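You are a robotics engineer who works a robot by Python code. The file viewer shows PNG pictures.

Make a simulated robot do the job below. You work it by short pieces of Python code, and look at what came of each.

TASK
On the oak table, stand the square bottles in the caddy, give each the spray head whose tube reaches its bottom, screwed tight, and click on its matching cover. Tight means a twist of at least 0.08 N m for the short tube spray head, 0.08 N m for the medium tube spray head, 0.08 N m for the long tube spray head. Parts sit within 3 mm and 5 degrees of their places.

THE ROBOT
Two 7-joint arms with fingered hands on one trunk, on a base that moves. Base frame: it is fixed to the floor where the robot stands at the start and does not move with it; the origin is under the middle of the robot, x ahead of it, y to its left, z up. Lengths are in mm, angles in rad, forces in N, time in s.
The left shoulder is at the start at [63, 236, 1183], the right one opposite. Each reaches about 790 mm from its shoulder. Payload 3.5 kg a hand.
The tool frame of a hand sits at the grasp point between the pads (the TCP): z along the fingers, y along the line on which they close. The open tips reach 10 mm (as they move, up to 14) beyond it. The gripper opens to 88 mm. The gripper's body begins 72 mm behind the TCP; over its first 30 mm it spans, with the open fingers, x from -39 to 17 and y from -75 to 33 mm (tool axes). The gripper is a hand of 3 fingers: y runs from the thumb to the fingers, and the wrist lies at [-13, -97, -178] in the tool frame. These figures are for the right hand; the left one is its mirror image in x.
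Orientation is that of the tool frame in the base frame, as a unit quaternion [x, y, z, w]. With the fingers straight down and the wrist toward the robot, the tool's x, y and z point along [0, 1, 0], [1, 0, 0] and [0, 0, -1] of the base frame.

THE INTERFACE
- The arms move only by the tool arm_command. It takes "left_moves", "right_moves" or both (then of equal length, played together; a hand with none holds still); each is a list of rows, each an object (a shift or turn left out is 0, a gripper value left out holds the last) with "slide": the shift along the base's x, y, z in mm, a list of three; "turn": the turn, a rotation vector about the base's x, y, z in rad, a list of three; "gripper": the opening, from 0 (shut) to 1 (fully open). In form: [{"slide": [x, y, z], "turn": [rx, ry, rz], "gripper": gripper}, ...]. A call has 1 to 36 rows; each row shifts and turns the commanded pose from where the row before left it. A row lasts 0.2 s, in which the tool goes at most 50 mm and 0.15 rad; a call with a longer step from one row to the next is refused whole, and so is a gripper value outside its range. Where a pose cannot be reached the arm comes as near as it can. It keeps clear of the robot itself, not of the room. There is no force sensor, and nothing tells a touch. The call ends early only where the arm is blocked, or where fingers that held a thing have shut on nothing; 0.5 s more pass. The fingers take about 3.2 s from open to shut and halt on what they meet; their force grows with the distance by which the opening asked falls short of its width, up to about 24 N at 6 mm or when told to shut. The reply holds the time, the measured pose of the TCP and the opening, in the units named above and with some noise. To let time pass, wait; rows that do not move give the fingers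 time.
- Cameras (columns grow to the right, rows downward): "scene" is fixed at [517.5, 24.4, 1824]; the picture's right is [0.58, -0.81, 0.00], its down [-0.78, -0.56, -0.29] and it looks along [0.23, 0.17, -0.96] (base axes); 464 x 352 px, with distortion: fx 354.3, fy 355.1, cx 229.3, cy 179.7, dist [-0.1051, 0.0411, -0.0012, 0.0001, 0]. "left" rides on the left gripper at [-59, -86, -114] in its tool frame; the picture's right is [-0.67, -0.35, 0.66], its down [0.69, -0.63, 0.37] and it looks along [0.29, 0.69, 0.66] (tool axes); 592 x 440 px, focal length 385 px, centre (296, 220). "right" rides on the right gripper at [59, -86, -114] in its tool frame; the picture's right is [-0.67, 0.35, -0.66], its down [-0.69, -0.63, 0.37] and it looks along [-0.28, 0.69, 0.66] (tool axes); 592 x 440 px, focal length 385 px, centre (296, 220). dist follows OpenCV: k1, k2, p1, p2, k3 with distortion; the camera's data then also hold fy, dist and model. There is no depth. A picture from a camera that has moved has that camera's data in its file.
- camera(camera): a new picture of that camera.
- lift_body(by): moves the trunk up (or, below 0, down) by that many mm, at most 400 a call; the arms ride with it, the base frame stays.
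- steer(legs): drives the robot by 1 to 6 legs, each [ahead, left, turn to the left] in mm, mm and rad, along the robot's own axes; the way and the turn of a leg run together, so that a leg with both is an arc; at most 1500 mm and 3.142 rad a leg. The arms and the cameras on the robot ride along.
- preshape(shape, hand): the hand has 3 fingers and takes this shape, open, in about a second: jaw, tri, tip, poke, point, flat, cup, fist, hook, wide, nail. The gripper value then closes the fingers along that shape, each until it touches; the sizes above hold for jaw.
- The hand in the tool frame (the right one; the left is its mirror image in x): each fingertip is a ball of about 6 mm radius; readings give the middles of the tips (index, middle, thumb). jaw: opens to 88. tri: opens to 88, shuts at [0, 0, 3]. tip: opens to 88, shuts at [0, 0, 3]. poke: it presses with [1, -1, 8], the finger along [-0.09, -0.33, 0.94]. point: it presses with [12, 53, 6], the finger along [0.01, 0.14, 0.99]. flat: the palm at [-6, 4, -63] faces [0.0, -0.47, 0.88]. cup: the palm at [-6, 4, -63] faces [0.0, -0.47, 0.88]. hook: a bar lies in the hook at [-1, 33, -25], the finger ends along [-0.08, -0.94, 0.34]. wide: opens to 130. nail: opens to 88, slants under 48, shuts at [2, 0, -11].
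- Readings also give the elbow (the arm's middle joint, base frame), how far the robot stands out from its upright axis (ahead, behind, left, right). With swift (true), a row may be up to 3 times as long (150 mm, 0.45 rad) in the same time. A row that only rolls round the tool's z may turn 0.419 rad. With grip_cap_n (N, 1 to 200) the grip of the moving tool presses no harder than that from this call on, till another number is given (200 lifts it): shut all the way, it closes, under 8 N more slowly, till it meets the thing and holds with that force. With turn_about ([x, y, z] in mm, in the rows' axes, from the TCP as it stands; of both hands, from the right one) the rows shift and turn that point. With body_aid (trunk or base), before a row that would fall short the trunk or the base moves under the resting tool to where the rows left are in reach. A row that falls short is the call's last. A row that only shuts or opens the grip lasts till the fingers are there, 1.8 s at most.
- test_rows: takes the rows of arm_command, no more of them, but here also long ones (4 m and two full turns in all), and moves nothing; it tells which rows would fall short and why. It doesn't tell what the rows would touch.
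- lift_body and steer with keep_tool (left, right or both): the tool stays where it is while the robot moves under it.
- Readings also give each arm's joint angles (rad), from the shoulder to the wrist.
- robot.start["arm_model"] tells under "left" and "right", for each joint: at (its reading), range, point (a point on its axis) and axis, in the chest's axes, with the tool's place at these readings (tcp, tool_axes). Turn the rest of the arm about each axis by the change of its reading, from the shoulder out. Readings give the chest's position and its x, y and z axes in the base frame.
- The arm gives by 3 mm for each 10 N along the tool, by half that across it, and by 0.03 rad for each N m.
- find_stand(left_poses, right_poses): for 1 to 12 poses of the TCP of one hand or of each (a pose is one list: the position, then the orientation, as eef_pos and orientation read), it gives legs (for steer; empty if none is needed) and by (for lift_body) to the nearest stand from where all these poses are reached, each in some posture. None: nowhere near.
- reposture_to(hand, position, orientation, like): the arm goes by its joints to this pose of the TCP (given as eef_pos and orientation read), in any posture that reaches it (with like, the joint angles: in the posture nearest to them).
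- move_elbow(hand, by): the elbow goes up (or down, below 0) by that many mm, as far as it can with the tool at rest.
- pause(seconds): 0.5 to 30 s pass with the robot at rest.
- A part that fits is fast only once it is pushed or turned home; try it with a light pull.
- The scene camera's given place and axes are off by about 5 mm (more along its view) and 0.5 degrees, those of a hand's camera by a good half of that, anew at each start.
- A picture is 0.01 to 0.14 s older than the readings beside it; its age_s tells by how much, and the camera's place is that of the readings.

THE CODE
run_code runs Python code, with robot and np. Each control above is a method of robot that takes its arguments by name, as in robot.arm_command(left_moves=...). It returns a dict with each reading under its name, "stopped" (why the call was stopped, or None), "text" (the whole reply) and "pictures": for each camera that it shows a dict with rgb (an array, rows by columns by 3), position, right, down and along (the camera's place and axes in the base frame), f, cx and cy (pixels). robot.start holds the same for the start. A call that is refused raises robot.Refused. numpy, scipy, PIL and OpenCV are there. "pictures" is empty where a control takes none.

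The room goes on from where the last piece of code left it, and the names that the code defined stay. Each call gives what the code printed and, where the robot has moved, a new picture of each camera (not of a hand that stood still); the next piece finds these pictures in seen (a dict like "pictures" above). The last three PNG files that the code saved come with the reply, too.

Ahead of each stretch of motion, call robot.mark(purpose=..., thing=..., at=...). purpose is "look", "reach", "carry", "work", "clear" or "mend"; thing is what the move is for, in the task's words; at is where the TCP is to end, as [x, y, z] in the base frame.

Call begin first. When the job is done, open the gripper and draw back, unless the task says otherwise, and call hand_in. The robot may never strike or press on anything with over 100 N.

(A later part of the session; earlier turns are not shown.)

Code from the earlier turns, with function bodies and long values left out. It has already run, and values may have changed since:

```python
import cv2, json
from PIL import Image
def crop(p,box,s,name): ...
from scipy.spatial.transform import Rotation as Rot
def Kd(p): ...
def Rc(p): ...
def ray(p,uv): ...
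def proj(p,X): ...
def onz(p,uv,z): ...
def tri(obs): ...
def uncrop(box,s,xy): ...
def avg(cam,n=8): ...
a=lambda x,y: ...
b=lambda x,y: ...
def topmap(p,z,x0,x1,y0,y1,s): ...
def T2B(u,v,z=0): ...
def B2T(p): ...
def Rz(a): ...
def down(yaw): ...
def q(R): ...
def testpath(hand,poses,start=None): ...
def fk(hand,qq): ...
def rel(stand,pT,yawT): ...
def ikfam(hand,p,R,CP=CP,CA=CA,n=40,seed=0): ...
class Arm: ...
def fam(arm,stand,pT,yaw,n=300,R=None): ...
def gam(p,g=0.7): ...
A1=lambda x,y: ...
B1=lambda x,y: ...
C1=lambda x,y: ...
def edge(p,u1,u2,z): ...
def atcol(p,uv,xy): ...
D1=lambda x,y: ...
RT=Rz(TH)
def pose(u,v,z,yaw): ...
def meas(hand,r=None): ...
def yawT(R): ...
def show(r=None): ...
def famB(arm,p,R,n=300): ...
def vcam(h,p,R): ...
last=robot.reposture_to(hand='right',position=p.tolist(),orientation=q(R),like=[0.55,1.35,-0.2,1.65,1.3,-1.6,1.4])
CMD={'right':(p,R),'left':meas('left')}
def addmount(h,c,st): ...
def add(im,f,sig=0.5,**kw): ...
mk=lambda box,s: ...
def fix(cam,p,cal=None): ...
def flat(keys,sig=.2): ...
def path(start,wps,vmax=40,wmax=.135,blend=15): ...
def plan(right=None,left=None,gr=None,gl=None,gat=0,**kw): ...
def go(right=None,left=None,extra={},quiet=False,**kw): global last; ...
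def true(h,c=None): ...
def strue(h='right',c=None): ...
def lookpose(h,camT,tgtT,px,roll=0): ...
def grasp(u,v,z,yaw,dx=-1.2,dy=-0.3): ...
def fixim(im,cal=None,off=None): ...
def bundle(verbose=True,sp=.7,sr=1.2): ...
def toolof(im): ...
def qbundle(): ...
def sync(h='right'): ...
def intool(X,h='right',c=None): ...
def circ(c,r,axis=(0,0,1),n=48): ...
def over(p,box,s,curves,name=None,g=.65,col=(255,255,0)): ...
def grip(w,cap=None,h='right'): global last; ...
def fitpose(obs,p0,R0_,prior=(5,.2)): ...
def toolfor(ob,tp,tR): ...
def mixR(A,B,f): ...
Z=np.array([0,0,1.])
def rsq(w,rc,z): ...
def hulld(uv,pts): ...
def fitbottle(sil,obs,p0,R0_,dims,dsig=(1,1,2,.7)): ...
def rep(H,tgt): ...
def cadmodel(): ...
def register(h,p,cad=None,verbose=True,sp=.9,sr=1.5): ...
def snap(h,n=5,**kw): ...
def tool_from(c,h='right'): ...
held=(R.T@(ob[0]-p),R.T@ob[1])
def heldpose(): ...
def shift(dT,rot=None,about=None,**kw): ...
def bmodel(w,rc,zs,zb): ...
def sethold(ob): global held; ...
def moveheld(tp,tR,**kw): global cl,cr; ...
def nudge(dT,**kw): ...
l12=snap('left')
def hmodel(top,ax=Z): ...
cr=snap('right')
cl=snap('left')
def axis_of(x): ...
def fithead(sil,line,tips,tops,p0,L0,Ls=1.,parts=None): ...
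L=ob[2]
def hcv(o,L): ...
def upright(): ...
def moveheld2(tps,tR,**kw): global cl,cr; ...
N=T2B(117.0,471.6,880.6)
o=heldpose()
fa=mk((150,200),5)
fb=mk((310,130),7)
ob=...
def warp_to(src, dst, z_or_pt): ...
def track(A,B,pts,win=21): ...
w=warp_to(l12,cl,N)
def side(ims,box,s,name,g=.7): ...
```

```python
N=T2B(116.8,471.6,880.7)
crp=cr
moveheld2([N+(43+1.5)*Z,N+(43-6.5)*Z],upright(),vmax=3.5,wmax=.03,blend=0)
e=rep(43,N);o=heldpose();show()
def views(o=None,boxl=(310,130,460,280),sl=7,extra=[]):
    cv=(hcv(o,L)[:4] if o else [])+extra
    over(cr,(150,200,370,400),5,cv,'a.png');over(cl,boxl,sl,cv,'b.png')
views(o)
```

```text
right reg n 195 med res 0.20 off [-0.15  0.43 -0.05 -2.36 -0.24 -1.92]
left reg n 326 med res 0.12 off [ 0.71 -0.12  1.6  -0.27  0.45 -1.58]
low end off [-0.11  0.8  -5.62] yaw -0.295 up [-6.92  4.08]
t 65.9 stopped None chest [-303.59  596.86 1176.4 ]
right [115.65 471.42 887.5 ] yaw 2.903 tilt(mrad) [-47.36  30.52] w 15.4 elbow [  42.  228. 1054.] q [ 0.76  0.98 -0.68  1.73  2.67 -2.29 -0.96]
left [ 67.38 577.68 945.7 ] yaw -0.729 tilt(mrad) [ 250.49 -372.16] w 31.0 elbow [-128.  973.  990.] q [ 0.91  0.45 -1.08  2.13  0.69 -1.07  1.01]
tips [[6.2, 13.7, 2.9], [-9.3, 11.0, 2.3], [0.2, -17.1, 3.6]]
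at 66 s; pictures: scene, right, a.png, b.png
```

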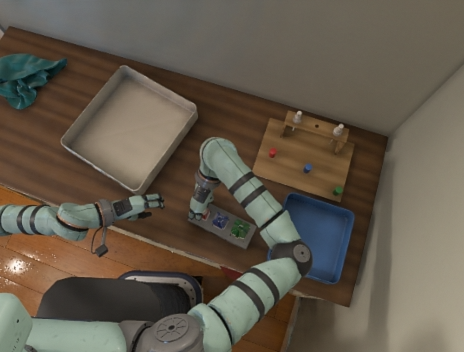

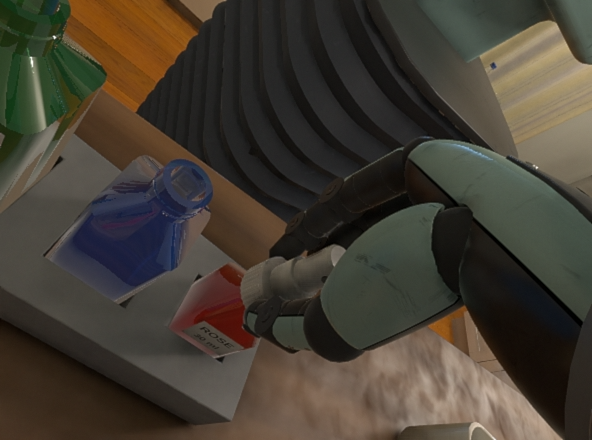

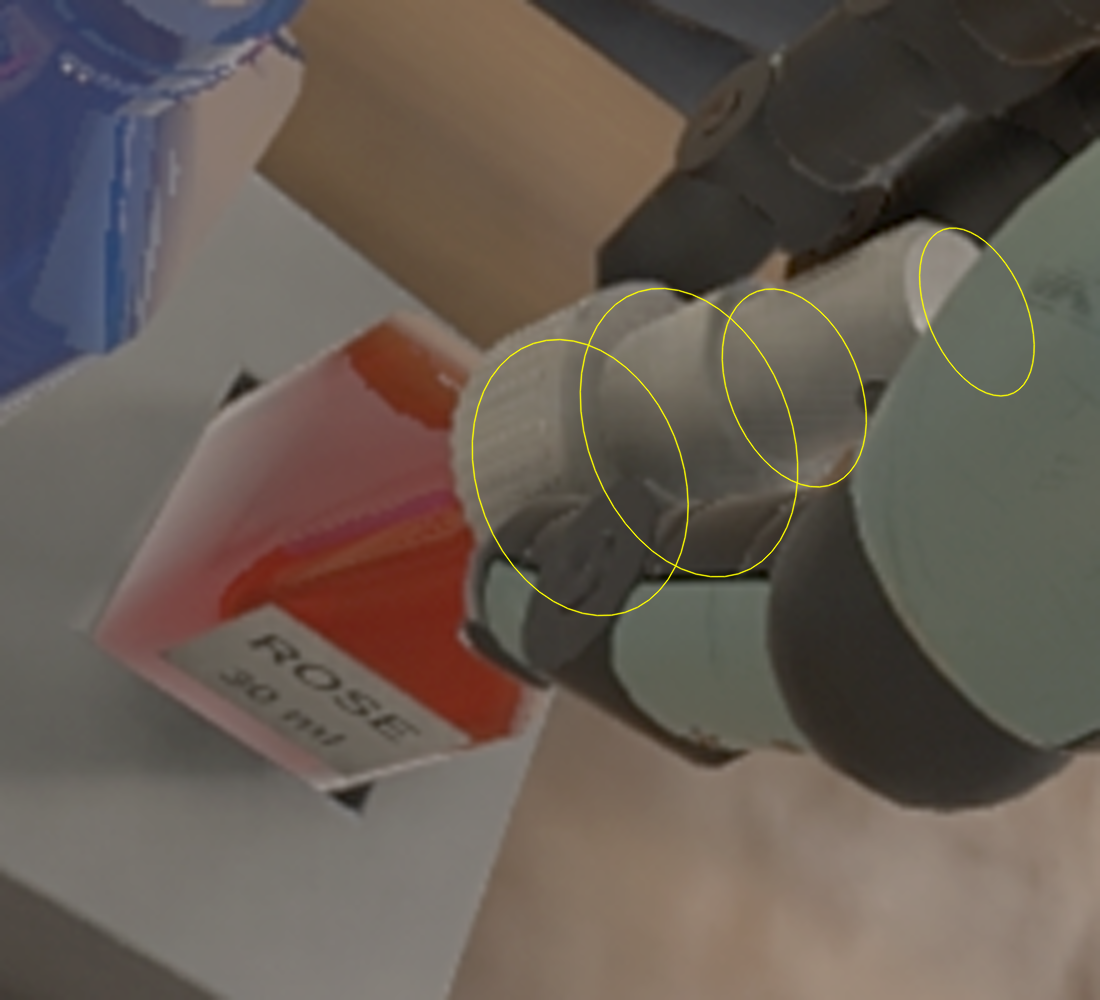

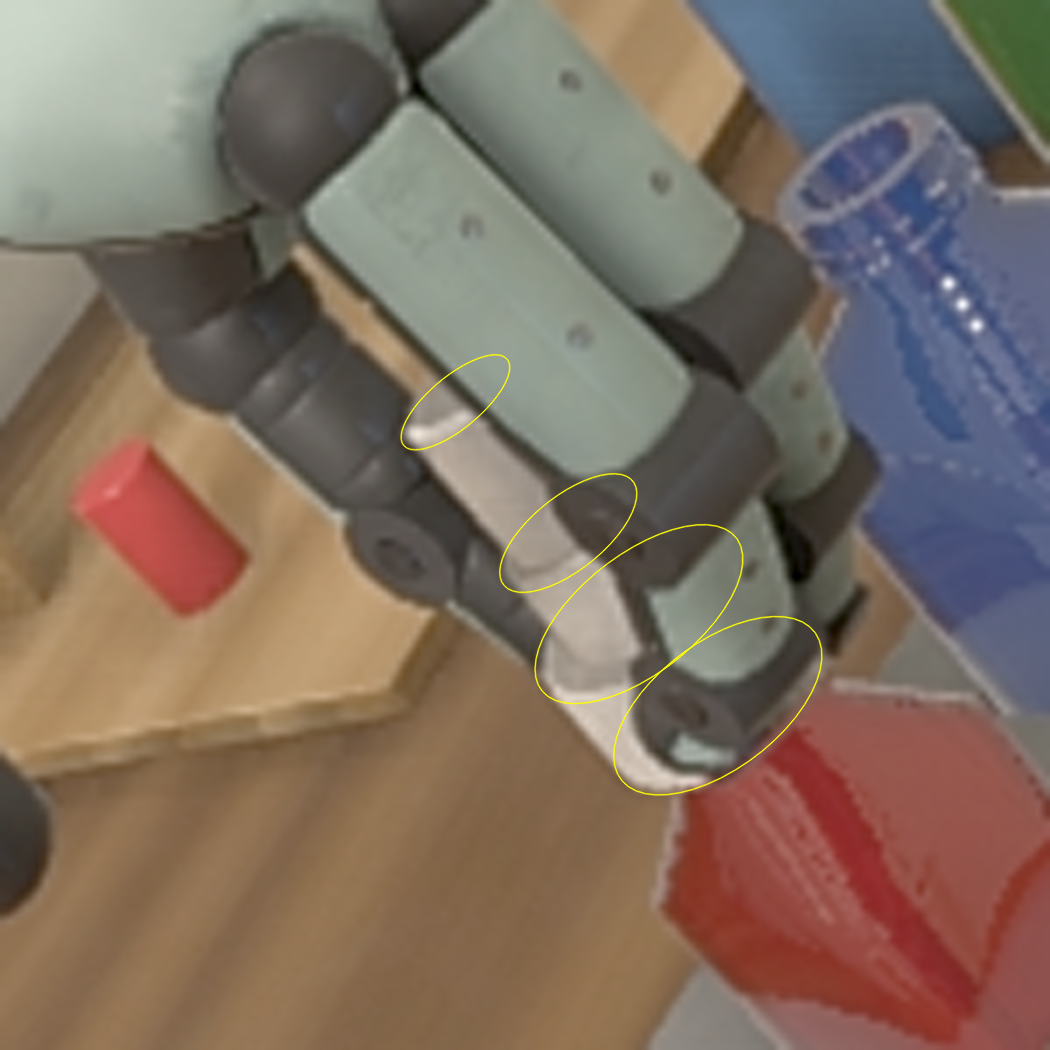

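```python
ob=fithead([(cr,'btn',[fa(*x) for x in [(930,218),(975,240),(840,254)]]),(cr,'col',[fa(*x) for x in [(635,278),(555,308),(478,362),(452,440),(468,520)]]),
 (cl,'btn',[fb(*x) for x in [(404,437),(420,395),(460,510)]]),(cl,'col',[fb(*x) for x in [(538,678),(585,741),(650,792),(705,784)]])],[],[],[],o[0],L)
sethold(ob);print(held[0],held[1][:,2]);clp=cl;crp=cr
nudge([0,0,-3],vmax=2);e=rep(43,N);o=heldpose();show()
print(track(clp['rgb'],cl['rgb'],[fb(425,432),fb(575,690)],9),track(crp['rgb'],cr['rgb'],[fa(920,250),fa(470,400)],15))
views(o)
```

```text
top [116.33 471.37 918.01] collar bottom [116.95 470.85 875.01] tip [117.71 470.2  821.44] tilt [-14.31  12.08] L 96.5862556131775 sd [0.3  0.24 0.12] [8.2  9.49] 
res [0.3 0.1 0.7 0.6 1.1 0.  0.3 0.4 0.9 0.6 1.  0.8 1.2 1.  0.9]
[ -0.56   0.29 -31.28] [-0.03  0.07 -1.  ]
right reg n 200 med res 0.22 off [ 1.08 -0.17  0.92 -2.4   0.55 -2.02]
left reg n 328 med res 0.13 off [ 1.3  -0.68  1.49  0.14  1.29 -1.13]
low end off [-0.01 -0.5  -6.66] yaw -0.294 up [-14.17  11.46]
t 66.6 stopped None chest [-305.41  598.45 1176.7 ]
right [115.56 472.18 886.  ] yaw 2.903 tilt(mrad) [-44.88  34.24] w 16.0 elbow [  40.  230. 1051.] q [ 0.76  0.98 -0.68  1.72  2.67 -2.29 -0.96]
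left [ 67.07 577.35 945.1 ] yaw -0.732 tilt(mrad) [ 249.89 -372.41] w 31.0 elbow [-128.  973.  990.] q [ 0.91  0.45 -1.08  2.13  0.69 -1.07  1.01]
tips [[6.2, 13.7, 2.9], [-9.3, 11.0, 2.3], [1.4, -16.0, 1.8]]
[[0.37 1.19]
 [0.76 0.87]] [[ 2.75 -1.09]
 [ 0.91 -0.37]]
at 67 s; pictures: scene, a.png, b.png
```

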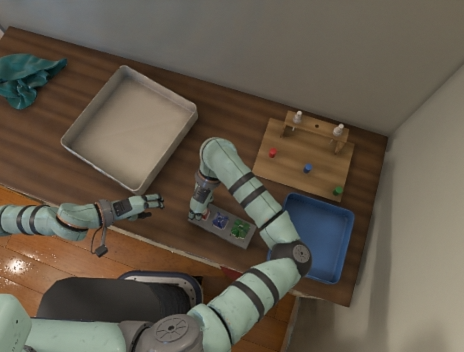

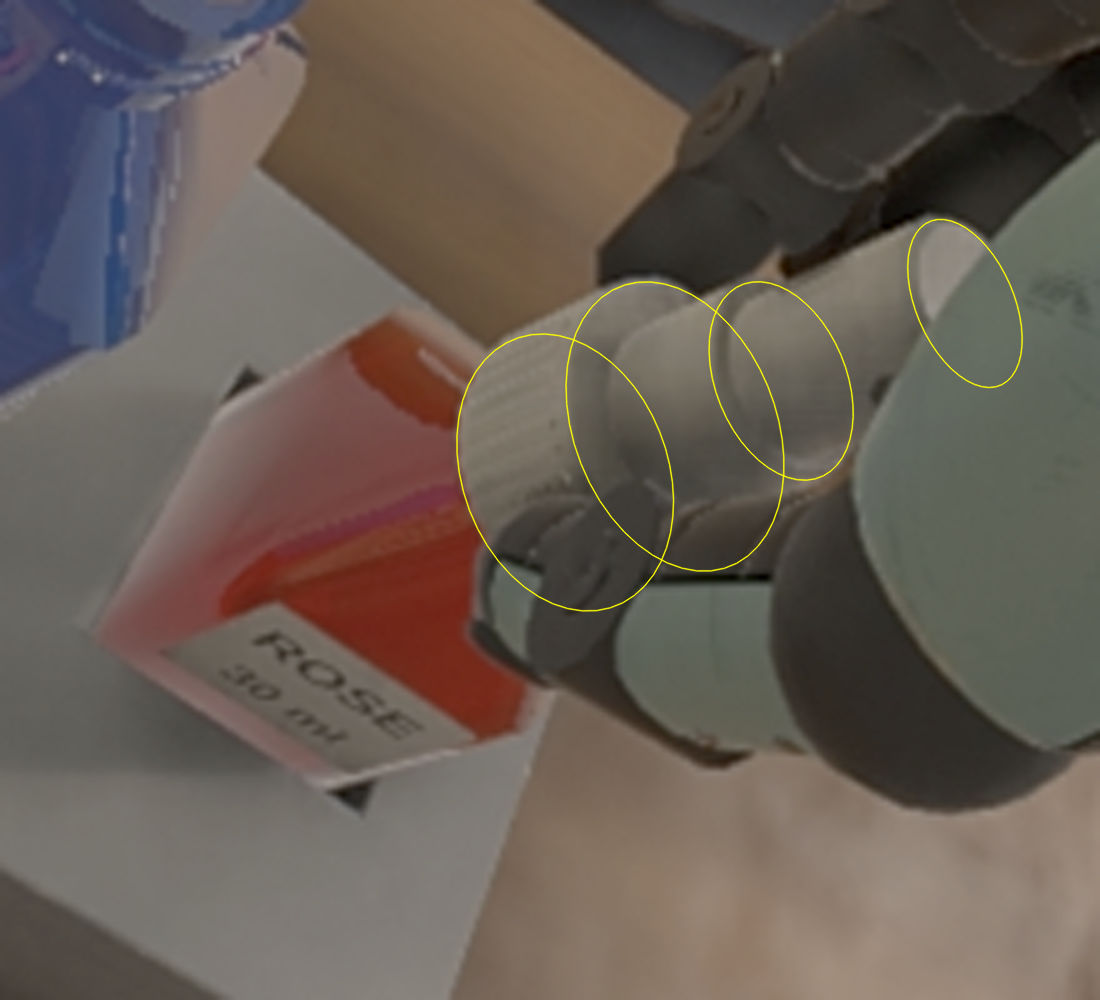

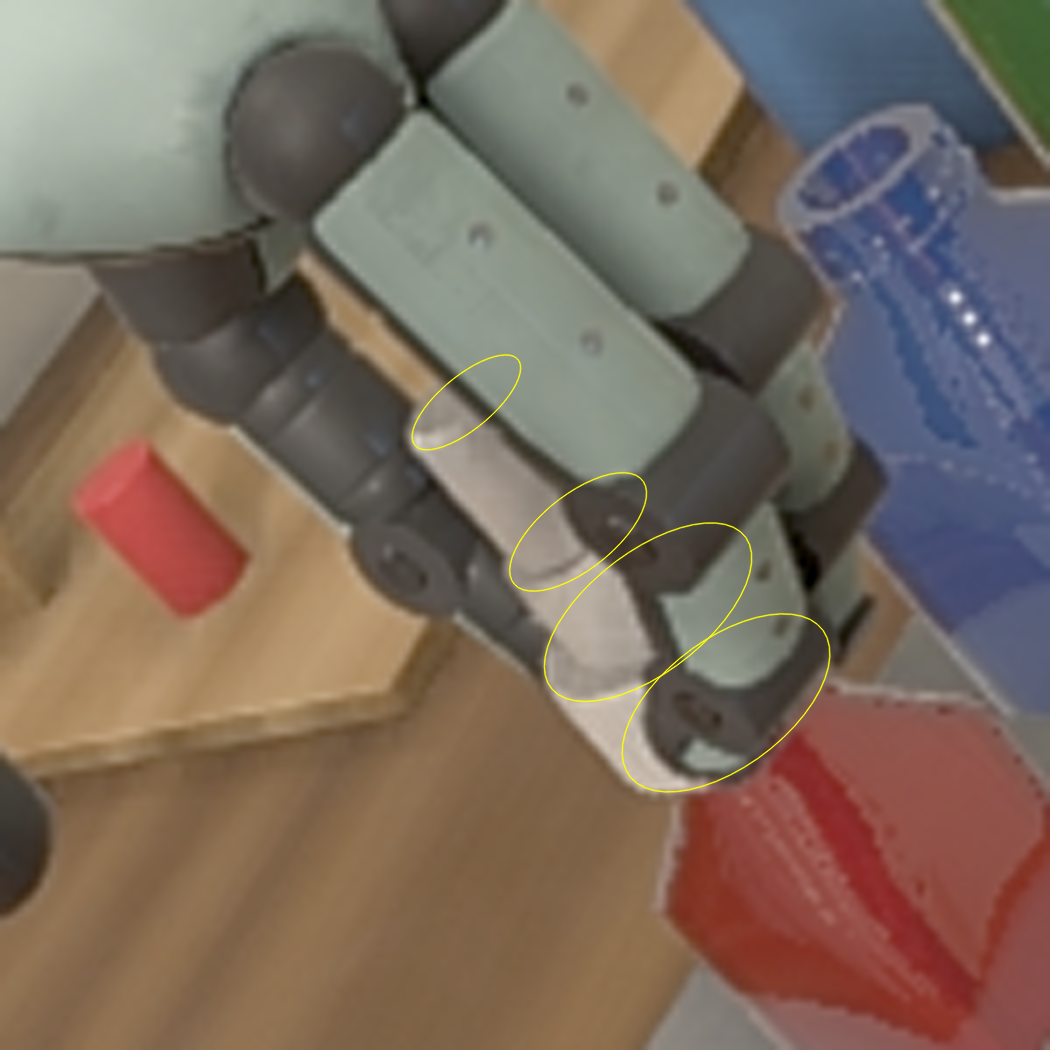

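```python
def twist(ang,axis_pt,dz=0,step=.14,extra={},dxy=(0,0),first=None):
    global last,cr,cl
    p,R=tool_from(cr); n=int(np.ceil(abs(ang)/step))+1; w=np.r_[.5,np.ones(n-2),.5]; fr=np.r_[0,np.cumsum(w)/w.sum()]
    pp=[axis_pt+Rz(ang*f)@(p-axis_pt)+f*(RT@np.array([dxy[0],dxy[1],dz])) for f in fr]
    rows=[{'slide':(pp[i+1]-pp[i]).tolist(),'turn':[0,0,float(ang*(fr[i+1]-fr[i]))]} for i in range(n)]
    if first: rows[0].update(first)
    t=robot.test_rows(right_moves=rows)['text']
    if 'fall short' in t: raise RuntimeError(t)
    last=robot.arm_command(right_moves=rows,**extra); show()
    cr=snap('right');cl=snap('left'); p,R=tool_from(cr); print('tool',B2T(p),'wanted',B2T(pp[-1]))
robot.mark(purpose='work',thing='short tube spray head',at=tool_from(cr)[0].tolist())
twist(-1.45,N,dz=-.4)
e=rep(43,N);o=heldpose();views(o)
```

```text
t 69.3 stopped None chest [-305.56  594.84 1176.5 ]
right [114.84 471.87 886.8 ] yaw 1.453 tilt(mrad) [24.   56.23] w 15.2 elbow [ -79.  157. 1008.] q [ 0.17  1.01 -0.16  2.15  1.78 -1.4  -0.16]
left [ 67.15 576.91 945.1 ] yaw -0.732 tilt(mrad) [ 249.89 -372.41] w 31.0 elbow [-125.  978.  991.] q [ 0.91  0.45 -1.08  2.13  0.69 -1.07  1.01]
tips [[3.5, 13.1, 2.7], [-7.2, 12.1, 3.9], [0.9, -15.8, 3.5]]
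right reg n 153 med res 0.21 off [ 1.46  1.04  1.38 -0.16  0.26 -1.8 ]
left reg n 332 med res 0.13 off [ 1.15 -0.72  1.18 -0.24  1.65 -1.18]
tool [116.98 473.57 884.82] wanted [117.   473.45 885.37]
low end off [-0.54  0.16 -7.62] yaw -1.738 up [13.08  7.54]
at 69 s; pictures: scene, right, a.png, b.png
```

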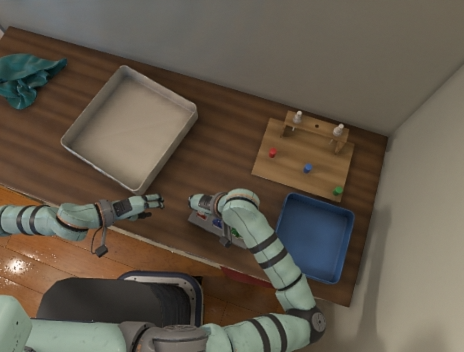

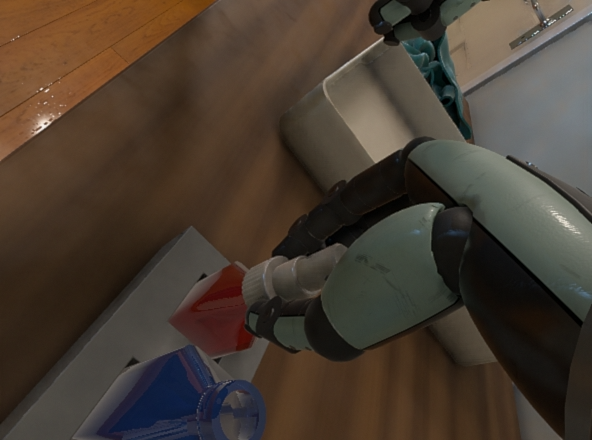

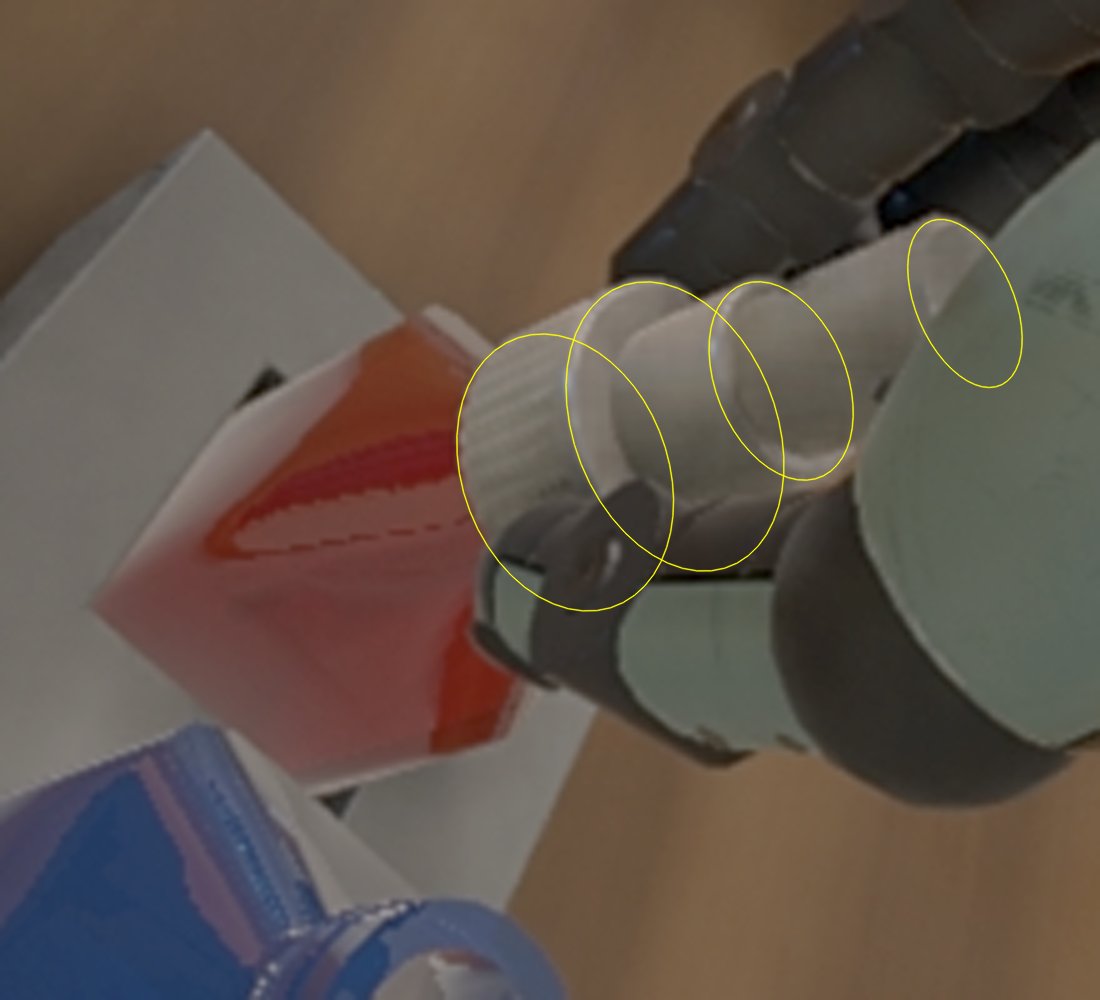

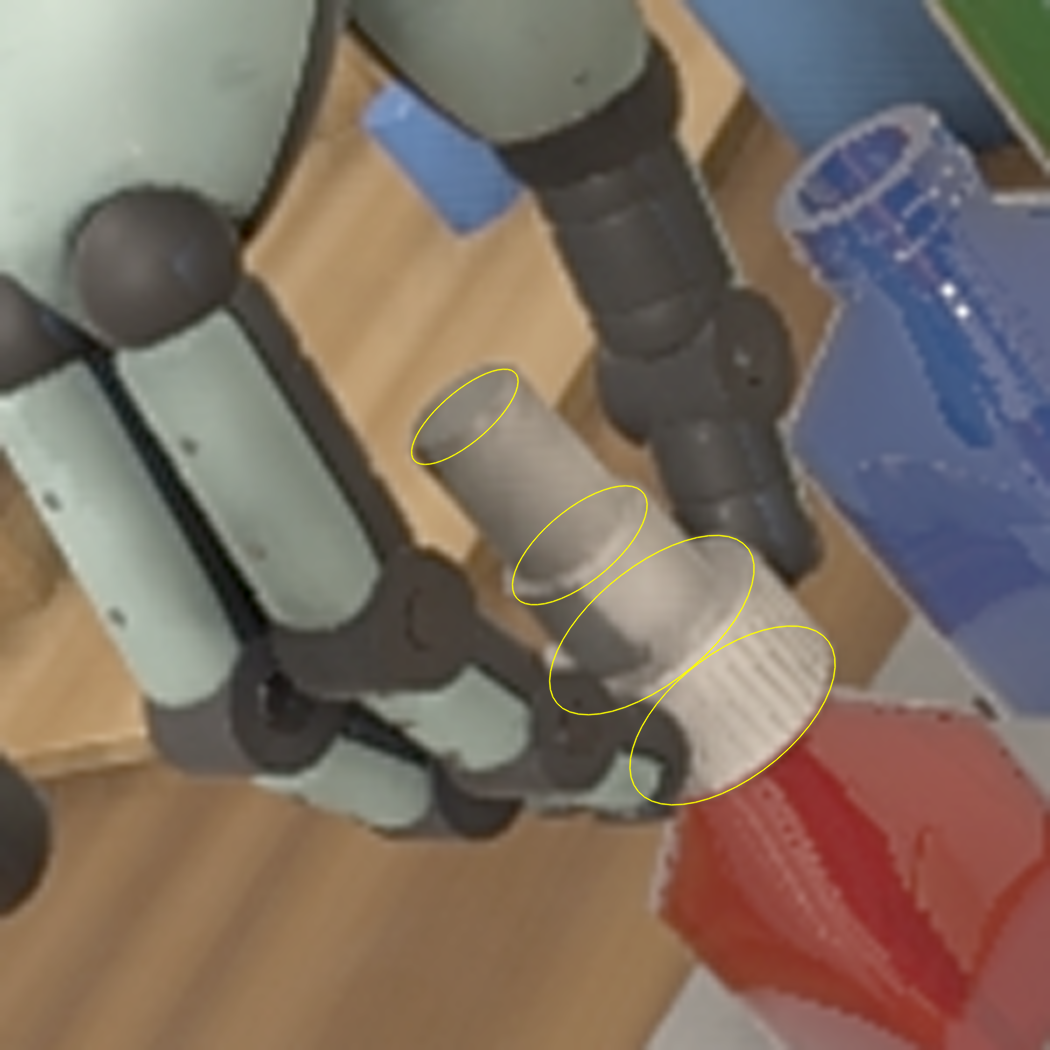

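```python
cl_q=cl
twist(-1.4,N,dz=-.4)
e=rep(43,N);o=heldpose();views(o)
```

```text
t 72.0 stopped None chest [-306.94  598.92 1176.1 ]
right [117.26 471.56 883.8 ] yaw 0.049 tilt(mrad) [ 53.16 -19.38] w 15.2 elbow [-123.  247.  909.] q [ 0.12  0.54 -0.28  2.47  0.81 -2.19  1.53]
left [ 66.85 577.31 944.9 ] yaw -0.729 tilt(mrad) [ 252.33 -371.6 ] w 31.0 elbow [-127.  972.  992.] q [ 0.91  0.45 -1.09  2.13  0.69 -1.07  1.01]
tips [[4.7, 12.5, 2.8], [-10.2, 12.3, 3.1], [-0.6, -16.7, 1.9]]
right reg n 172 med res 0.55 off [ 0.77  1.03  1.84  2.07  0.43 -0.95]
left reg n 334 med res 0.12 off [ 1.11 -0.75  0.96 -0.24  1.48 -1.22]
tool [119.   470.6  883.08] wanted [118.77 471.76 884.42]
low end off [ 0.27 -0.63 -9.36] yaw 3.139 up [10.59 -7.92]
at 72 s; pictures: scene, right, a.png, b.png
```

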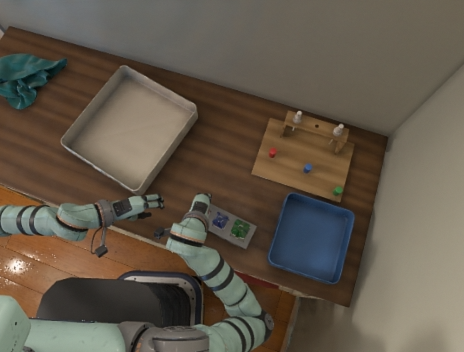

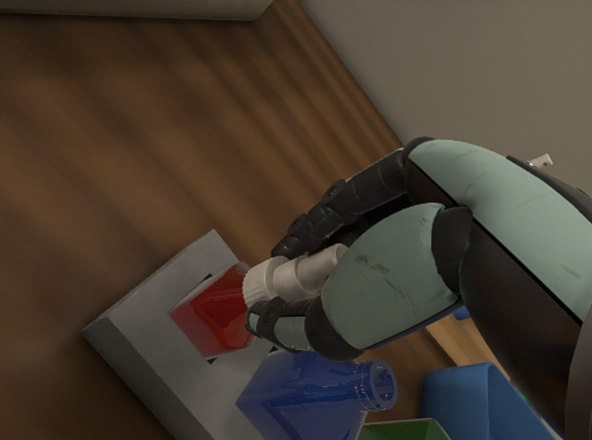

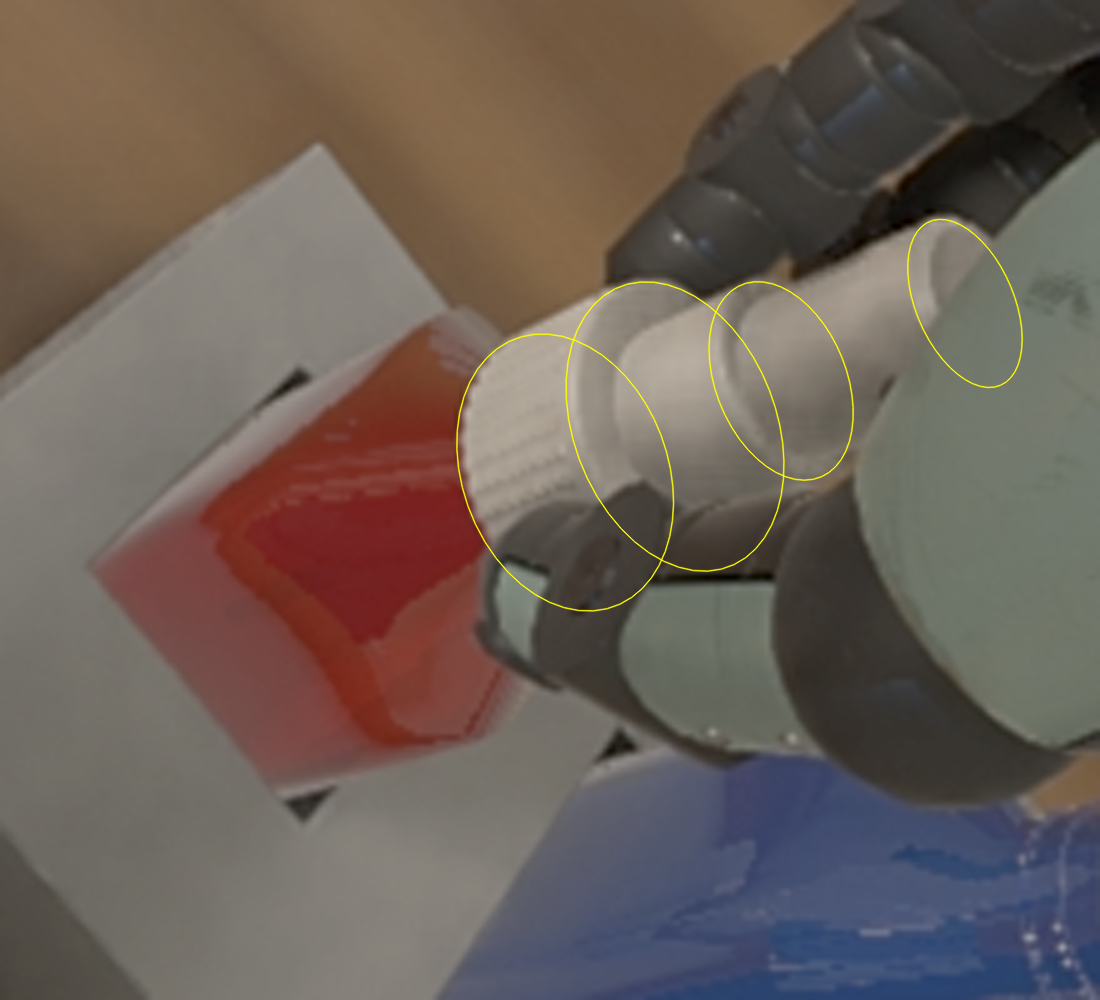

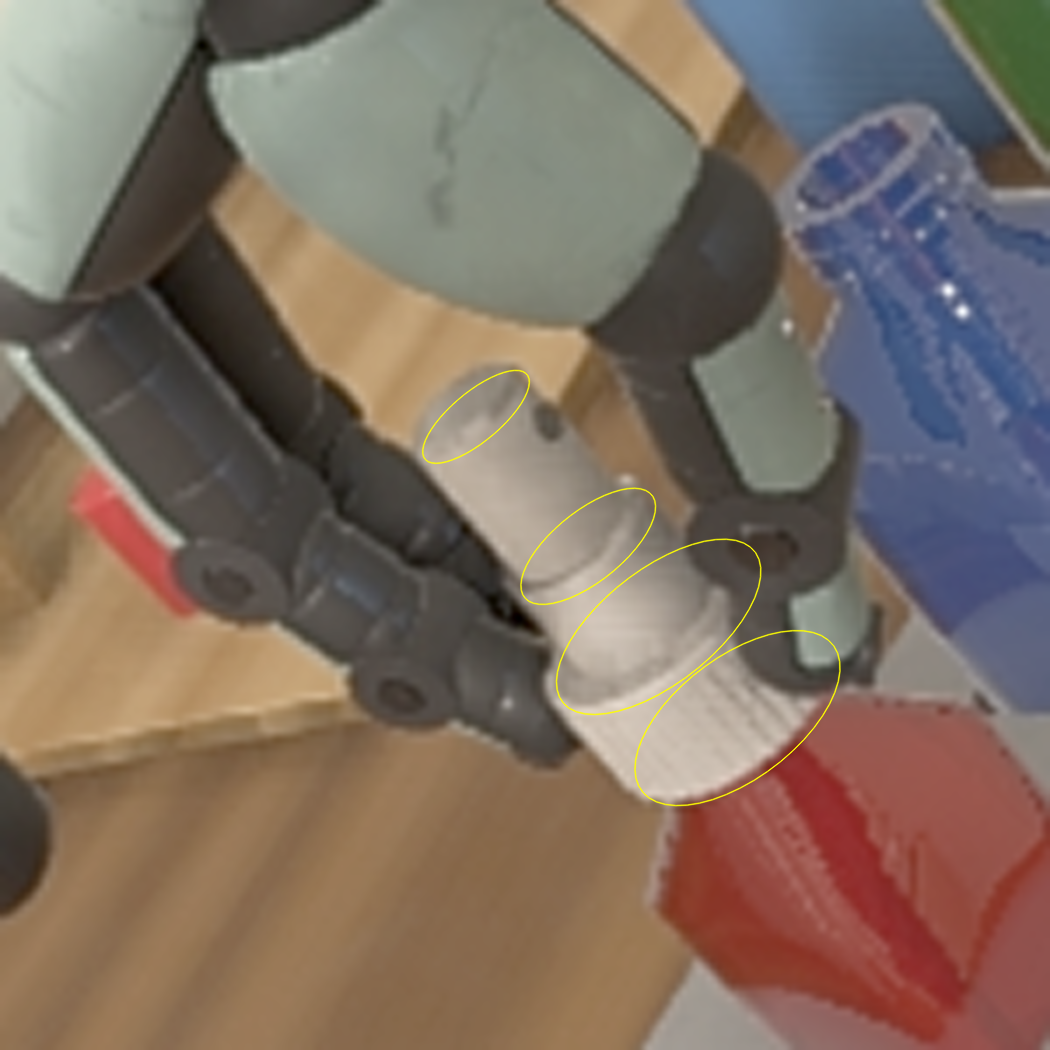

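```python
print('top z',atcol(cl_q,fb(466,409),N),atcol(cl,fb(473,412),N))
grip(37)
cl_o=snap('left');crop(gam(cl_o),(310,130,460,280),7,'c.png')
def unwind(N,ztop,yaw1,**kw):
    global cr,cl
    cr=snap('right'); p,R=tool_from(cr); pm,Rm=meas('right'); print('from',B2T(p),B2T(pm)); CMD['right']=(p,R)
    n=B2T(N); y0=yawT(R)
    go(right=[grasp(n[0],n[1],ztop-32,y,dx=-1.2,dy=-1.2) for y in np.linspace(y0,yaw1,4)[1:]],wmax=.145,blend=0,**kw)
    cr=snap('right');cl=snap('left'); p,R=tool_from(cr); print('top in tool',R.T@(T2B(n[0],n[1],ztop)-p))
unwind(N,916,2.9)
views((T2B(116.8,471.6,916),np.eye(3)))
```

```text
top z (np.float64(916.3544409978869), np.float64(0.22356142309156785)) (np.float64(915.3051646792201), np.float64(0.3516278103433385))
t 73.5 stopped None chest [-306.67  597.06 1176.  ]
right [118.9  471.48 883.3 ] yaw 0.049 tilt(mrad) [ 53.16 -19.38] w 36.7 elbow [-125.  250.  910.] q [ 0.12  0.54 -0.28  2.46  0.81 -2.18  1.53]
left [ 67.27 576.98 944.8 ] yaw -0.729 tilt(mrad) [ 248.25 -371.  ] w 31.0 elbow [-127.  972.  992.] q [ 0.91  0.45 -1.09  2.13  0.69 -1.07  1.01]
tips [[4.6, 24.1, 2.4], [-10.0, 24.5, 3.0], [-0.1, -25.9, 2.7]]
left reg n 325 med res 0.11 off [ 1.16 -0.74  1.04 -0.25  1.1  -1.15]
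right reg n 162 med res 0.39 off [-0.2   0.92  1.59  1.97 -0.28 -0.98]
from [119.94 469.72 881.7 ] [118.9  471.48 883.3 ]
t 78.2 stopped None chest [-303.58  597.59 1176.6 ]
right [114.81 471.78 885.1 ] yaw 2.896 tilt(mrad) [-2.73  0.75] w 37.1 elbow [  43.  230. 1053.] q [ 0.75  0.97 -0.66  1.76  2.62 -2.3  -0.91]
left [ 68.68 577.49 945.6 ] yaw -0.732 tilt(mrad) [ 249.5  -370.69] w 31.0 elbow [-126.  972.  994.] q [ 0.91  0.45 -1.09  2.13  0.69 -1.07  1.01]
tips [[4.6, 24.1, 2.4], [-10.0, 24.5, 3.0], [-0.1, -25.9, 2.7]]
right reg n 205 med res 0.22 off [ 0.19  0.43  0.07 -2.99 -0.12 -1.69]
left reg n 322 med res 0.14 off [ 1.3  -0.48  0.99  0.45  1.36 -0.55]
top in tool [ -0.47  -2.59 -31.34]
at 78 s; pictures: scene, right, c.png, a.png, b.png
```

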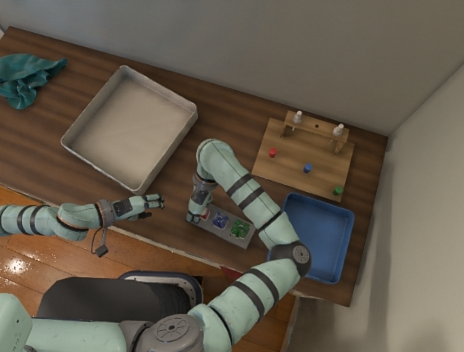

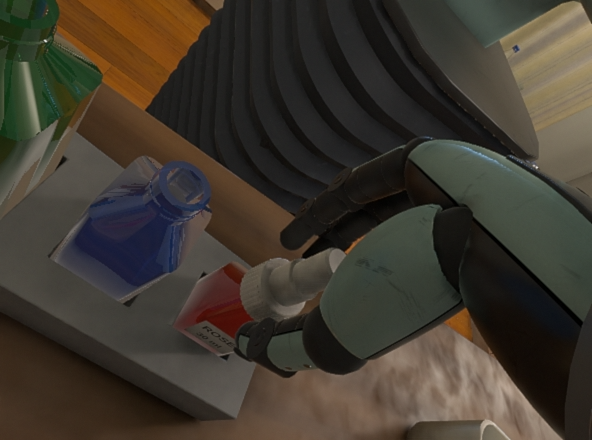

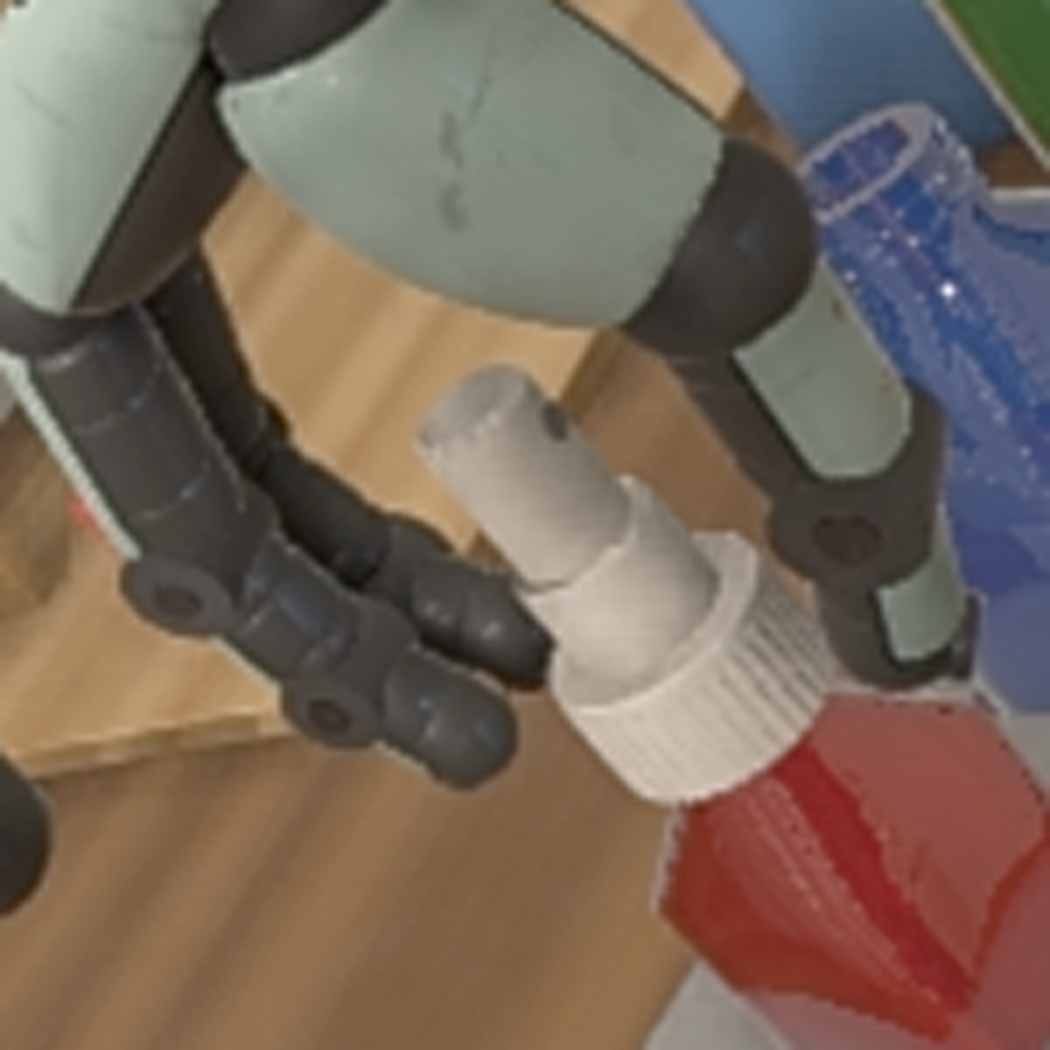

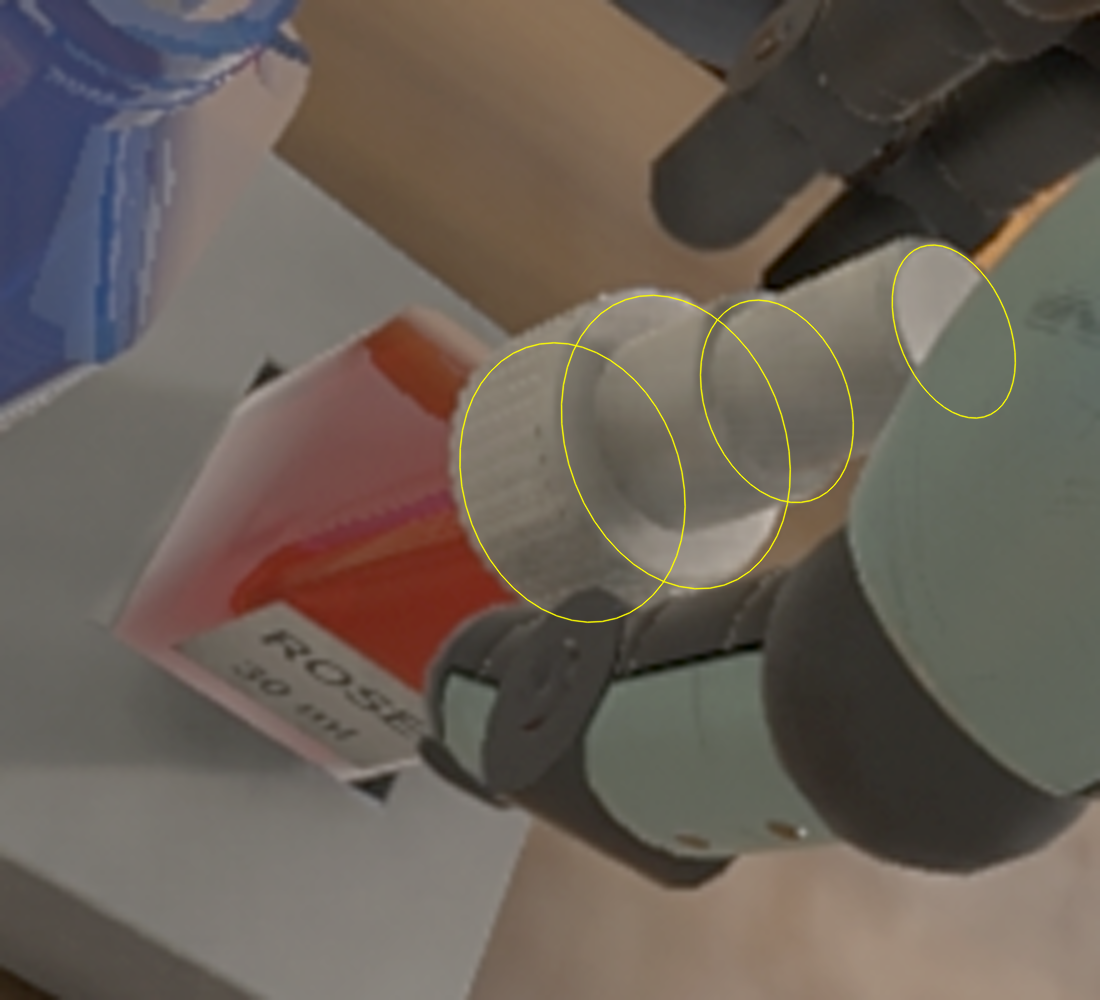

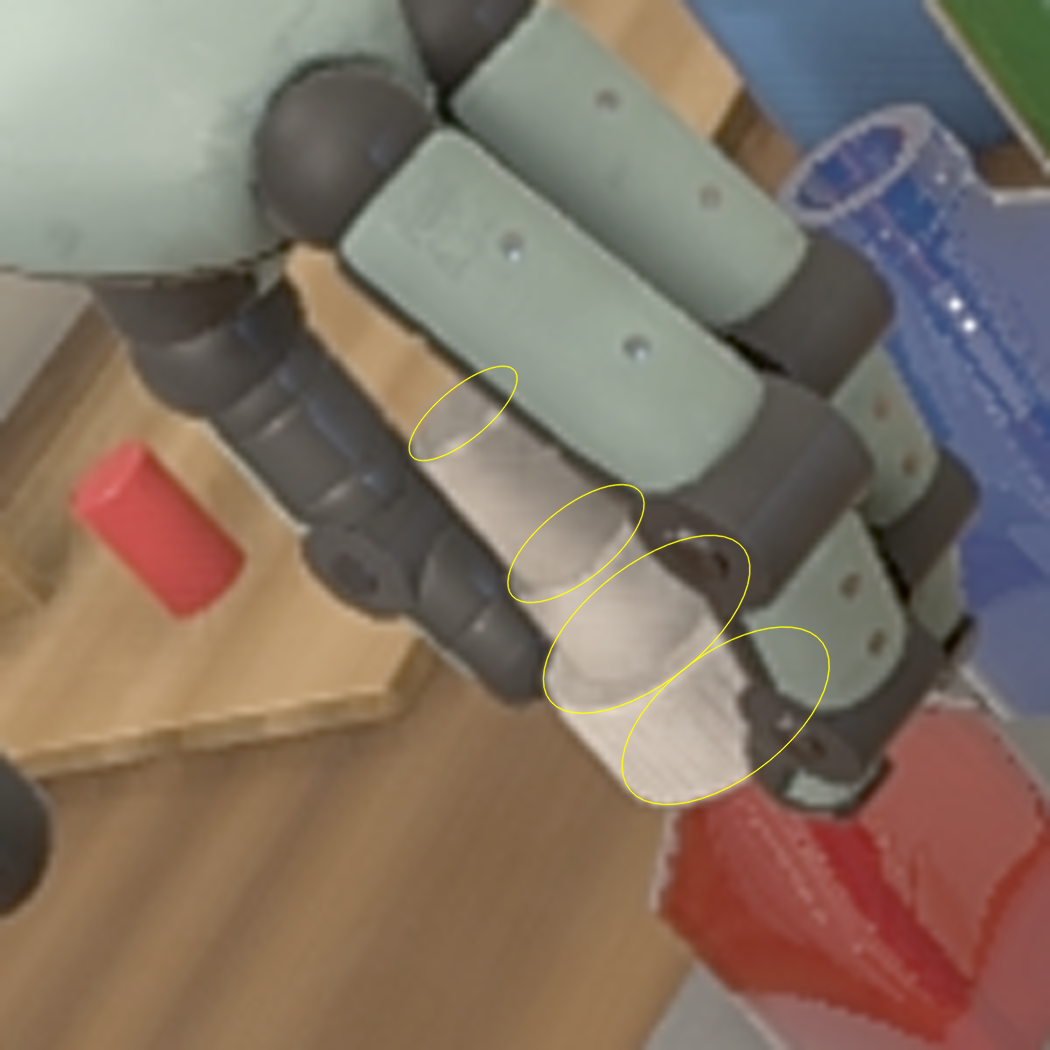

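```python
def nozzle(c,uv,N,r=6.5):
    o_,v_=ray(c,uv); d=o_[:2]-N[:2]; A=v_[:2]@v_[:2];B=2*d@v_[:2];C=d@d-r*r; D=max(B*B-4*A*C,0); X=o_+v_*(-B-np.sqrt(D))/(2*A); x=RT.T@(X-N); return round(float(np.arctan2(x[1],x[0])),2),round(float(X[2]),1)
N=T2B(116.5,471.3,880.7)
print(nozzle(cl_o,fb(556,422),N))
grip(0,20)
cr=snap('right');cl=snap('left');cr_a=cr;cl_a=cl
sethold((T2B(116.5,471.3,915.7),np.eye(3)))
twist(-1.65,N,dz=-1.5)
o=heldpose();views()
side([cr_a['rgb'],cr['rgb']],(230,210,370,370),5,'c.png')
```

```text
(-2.97, 910.9)
t 79.8 stopped None chest [-303.46  597.65 1176.6 ]
right [114.94 471.84 885.  ] yaw 2.893 tilt(mrad) [-2.72  0.76] w 15.6 elbow [  43.  230. 1053.] q [ 0.75  0.97 -0.66  1.76  2.62 -2.3  -0.91]
left [ 68.81 577.56 945.6 ] yaw -0.731 tilt(mrad) [ 250.29 -372.56] w 31.0 elbow [-126.  972.  994.] q [ 0.91  0.45 -1.09  2.13  0.69 -1.07  1.01]
tips [[5.5, 14.9, 3.4], [-10.1, 12.1, 4.0], [-0.2, -13.2, 2.9]]
right reg n 200 med res 0.25 off [ 0.3   0.29 -0.1  -3.44  0.12 -2.21]
left reg n 324 med res 0.13 off [ 1.22 -0.47  0.99  0.23  1.68 -0.92]
t 83.0 stopped None chest [-304.01  597.19 1176.5 ]
right [117.49 474.41 883.4 ] yaw 1.249 tilt(mrad) [-1.39  8.84] w 14.7 elbow [ -79.  158. 1004.] q [ 0.16  0.98 -0.16  2.22  1.62 -1.43  0.13]
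left [ 68.87 577.43 945.6 ] yaw -0.734 tilt(mrad) [ 249.68 -372.8 ] w 31.0 elbow [-126.  972.  994.] q [ 0.91  0.45 -1.08  2.13  0.69 -1.07  1.01]
tips [[5.5, 14.9, 3.4], [-10.3, 13.2, 3.2], [-0.7, -13.9, 2.3]]
right reg n 149 med res 0.17 off [ 1.19  0.45  1.28  1.15 -1.06 -1.6 ]
left reg n 334 med res 0.13 off [ 1.05 -0.54  0.65 -0.04  1.56 -0.84]
tool [119.18 474.51 884.19] wanted [117.43 473.49 883.29]
at 83 s; pictures: scene, right, a.png, b.png, c.png
```

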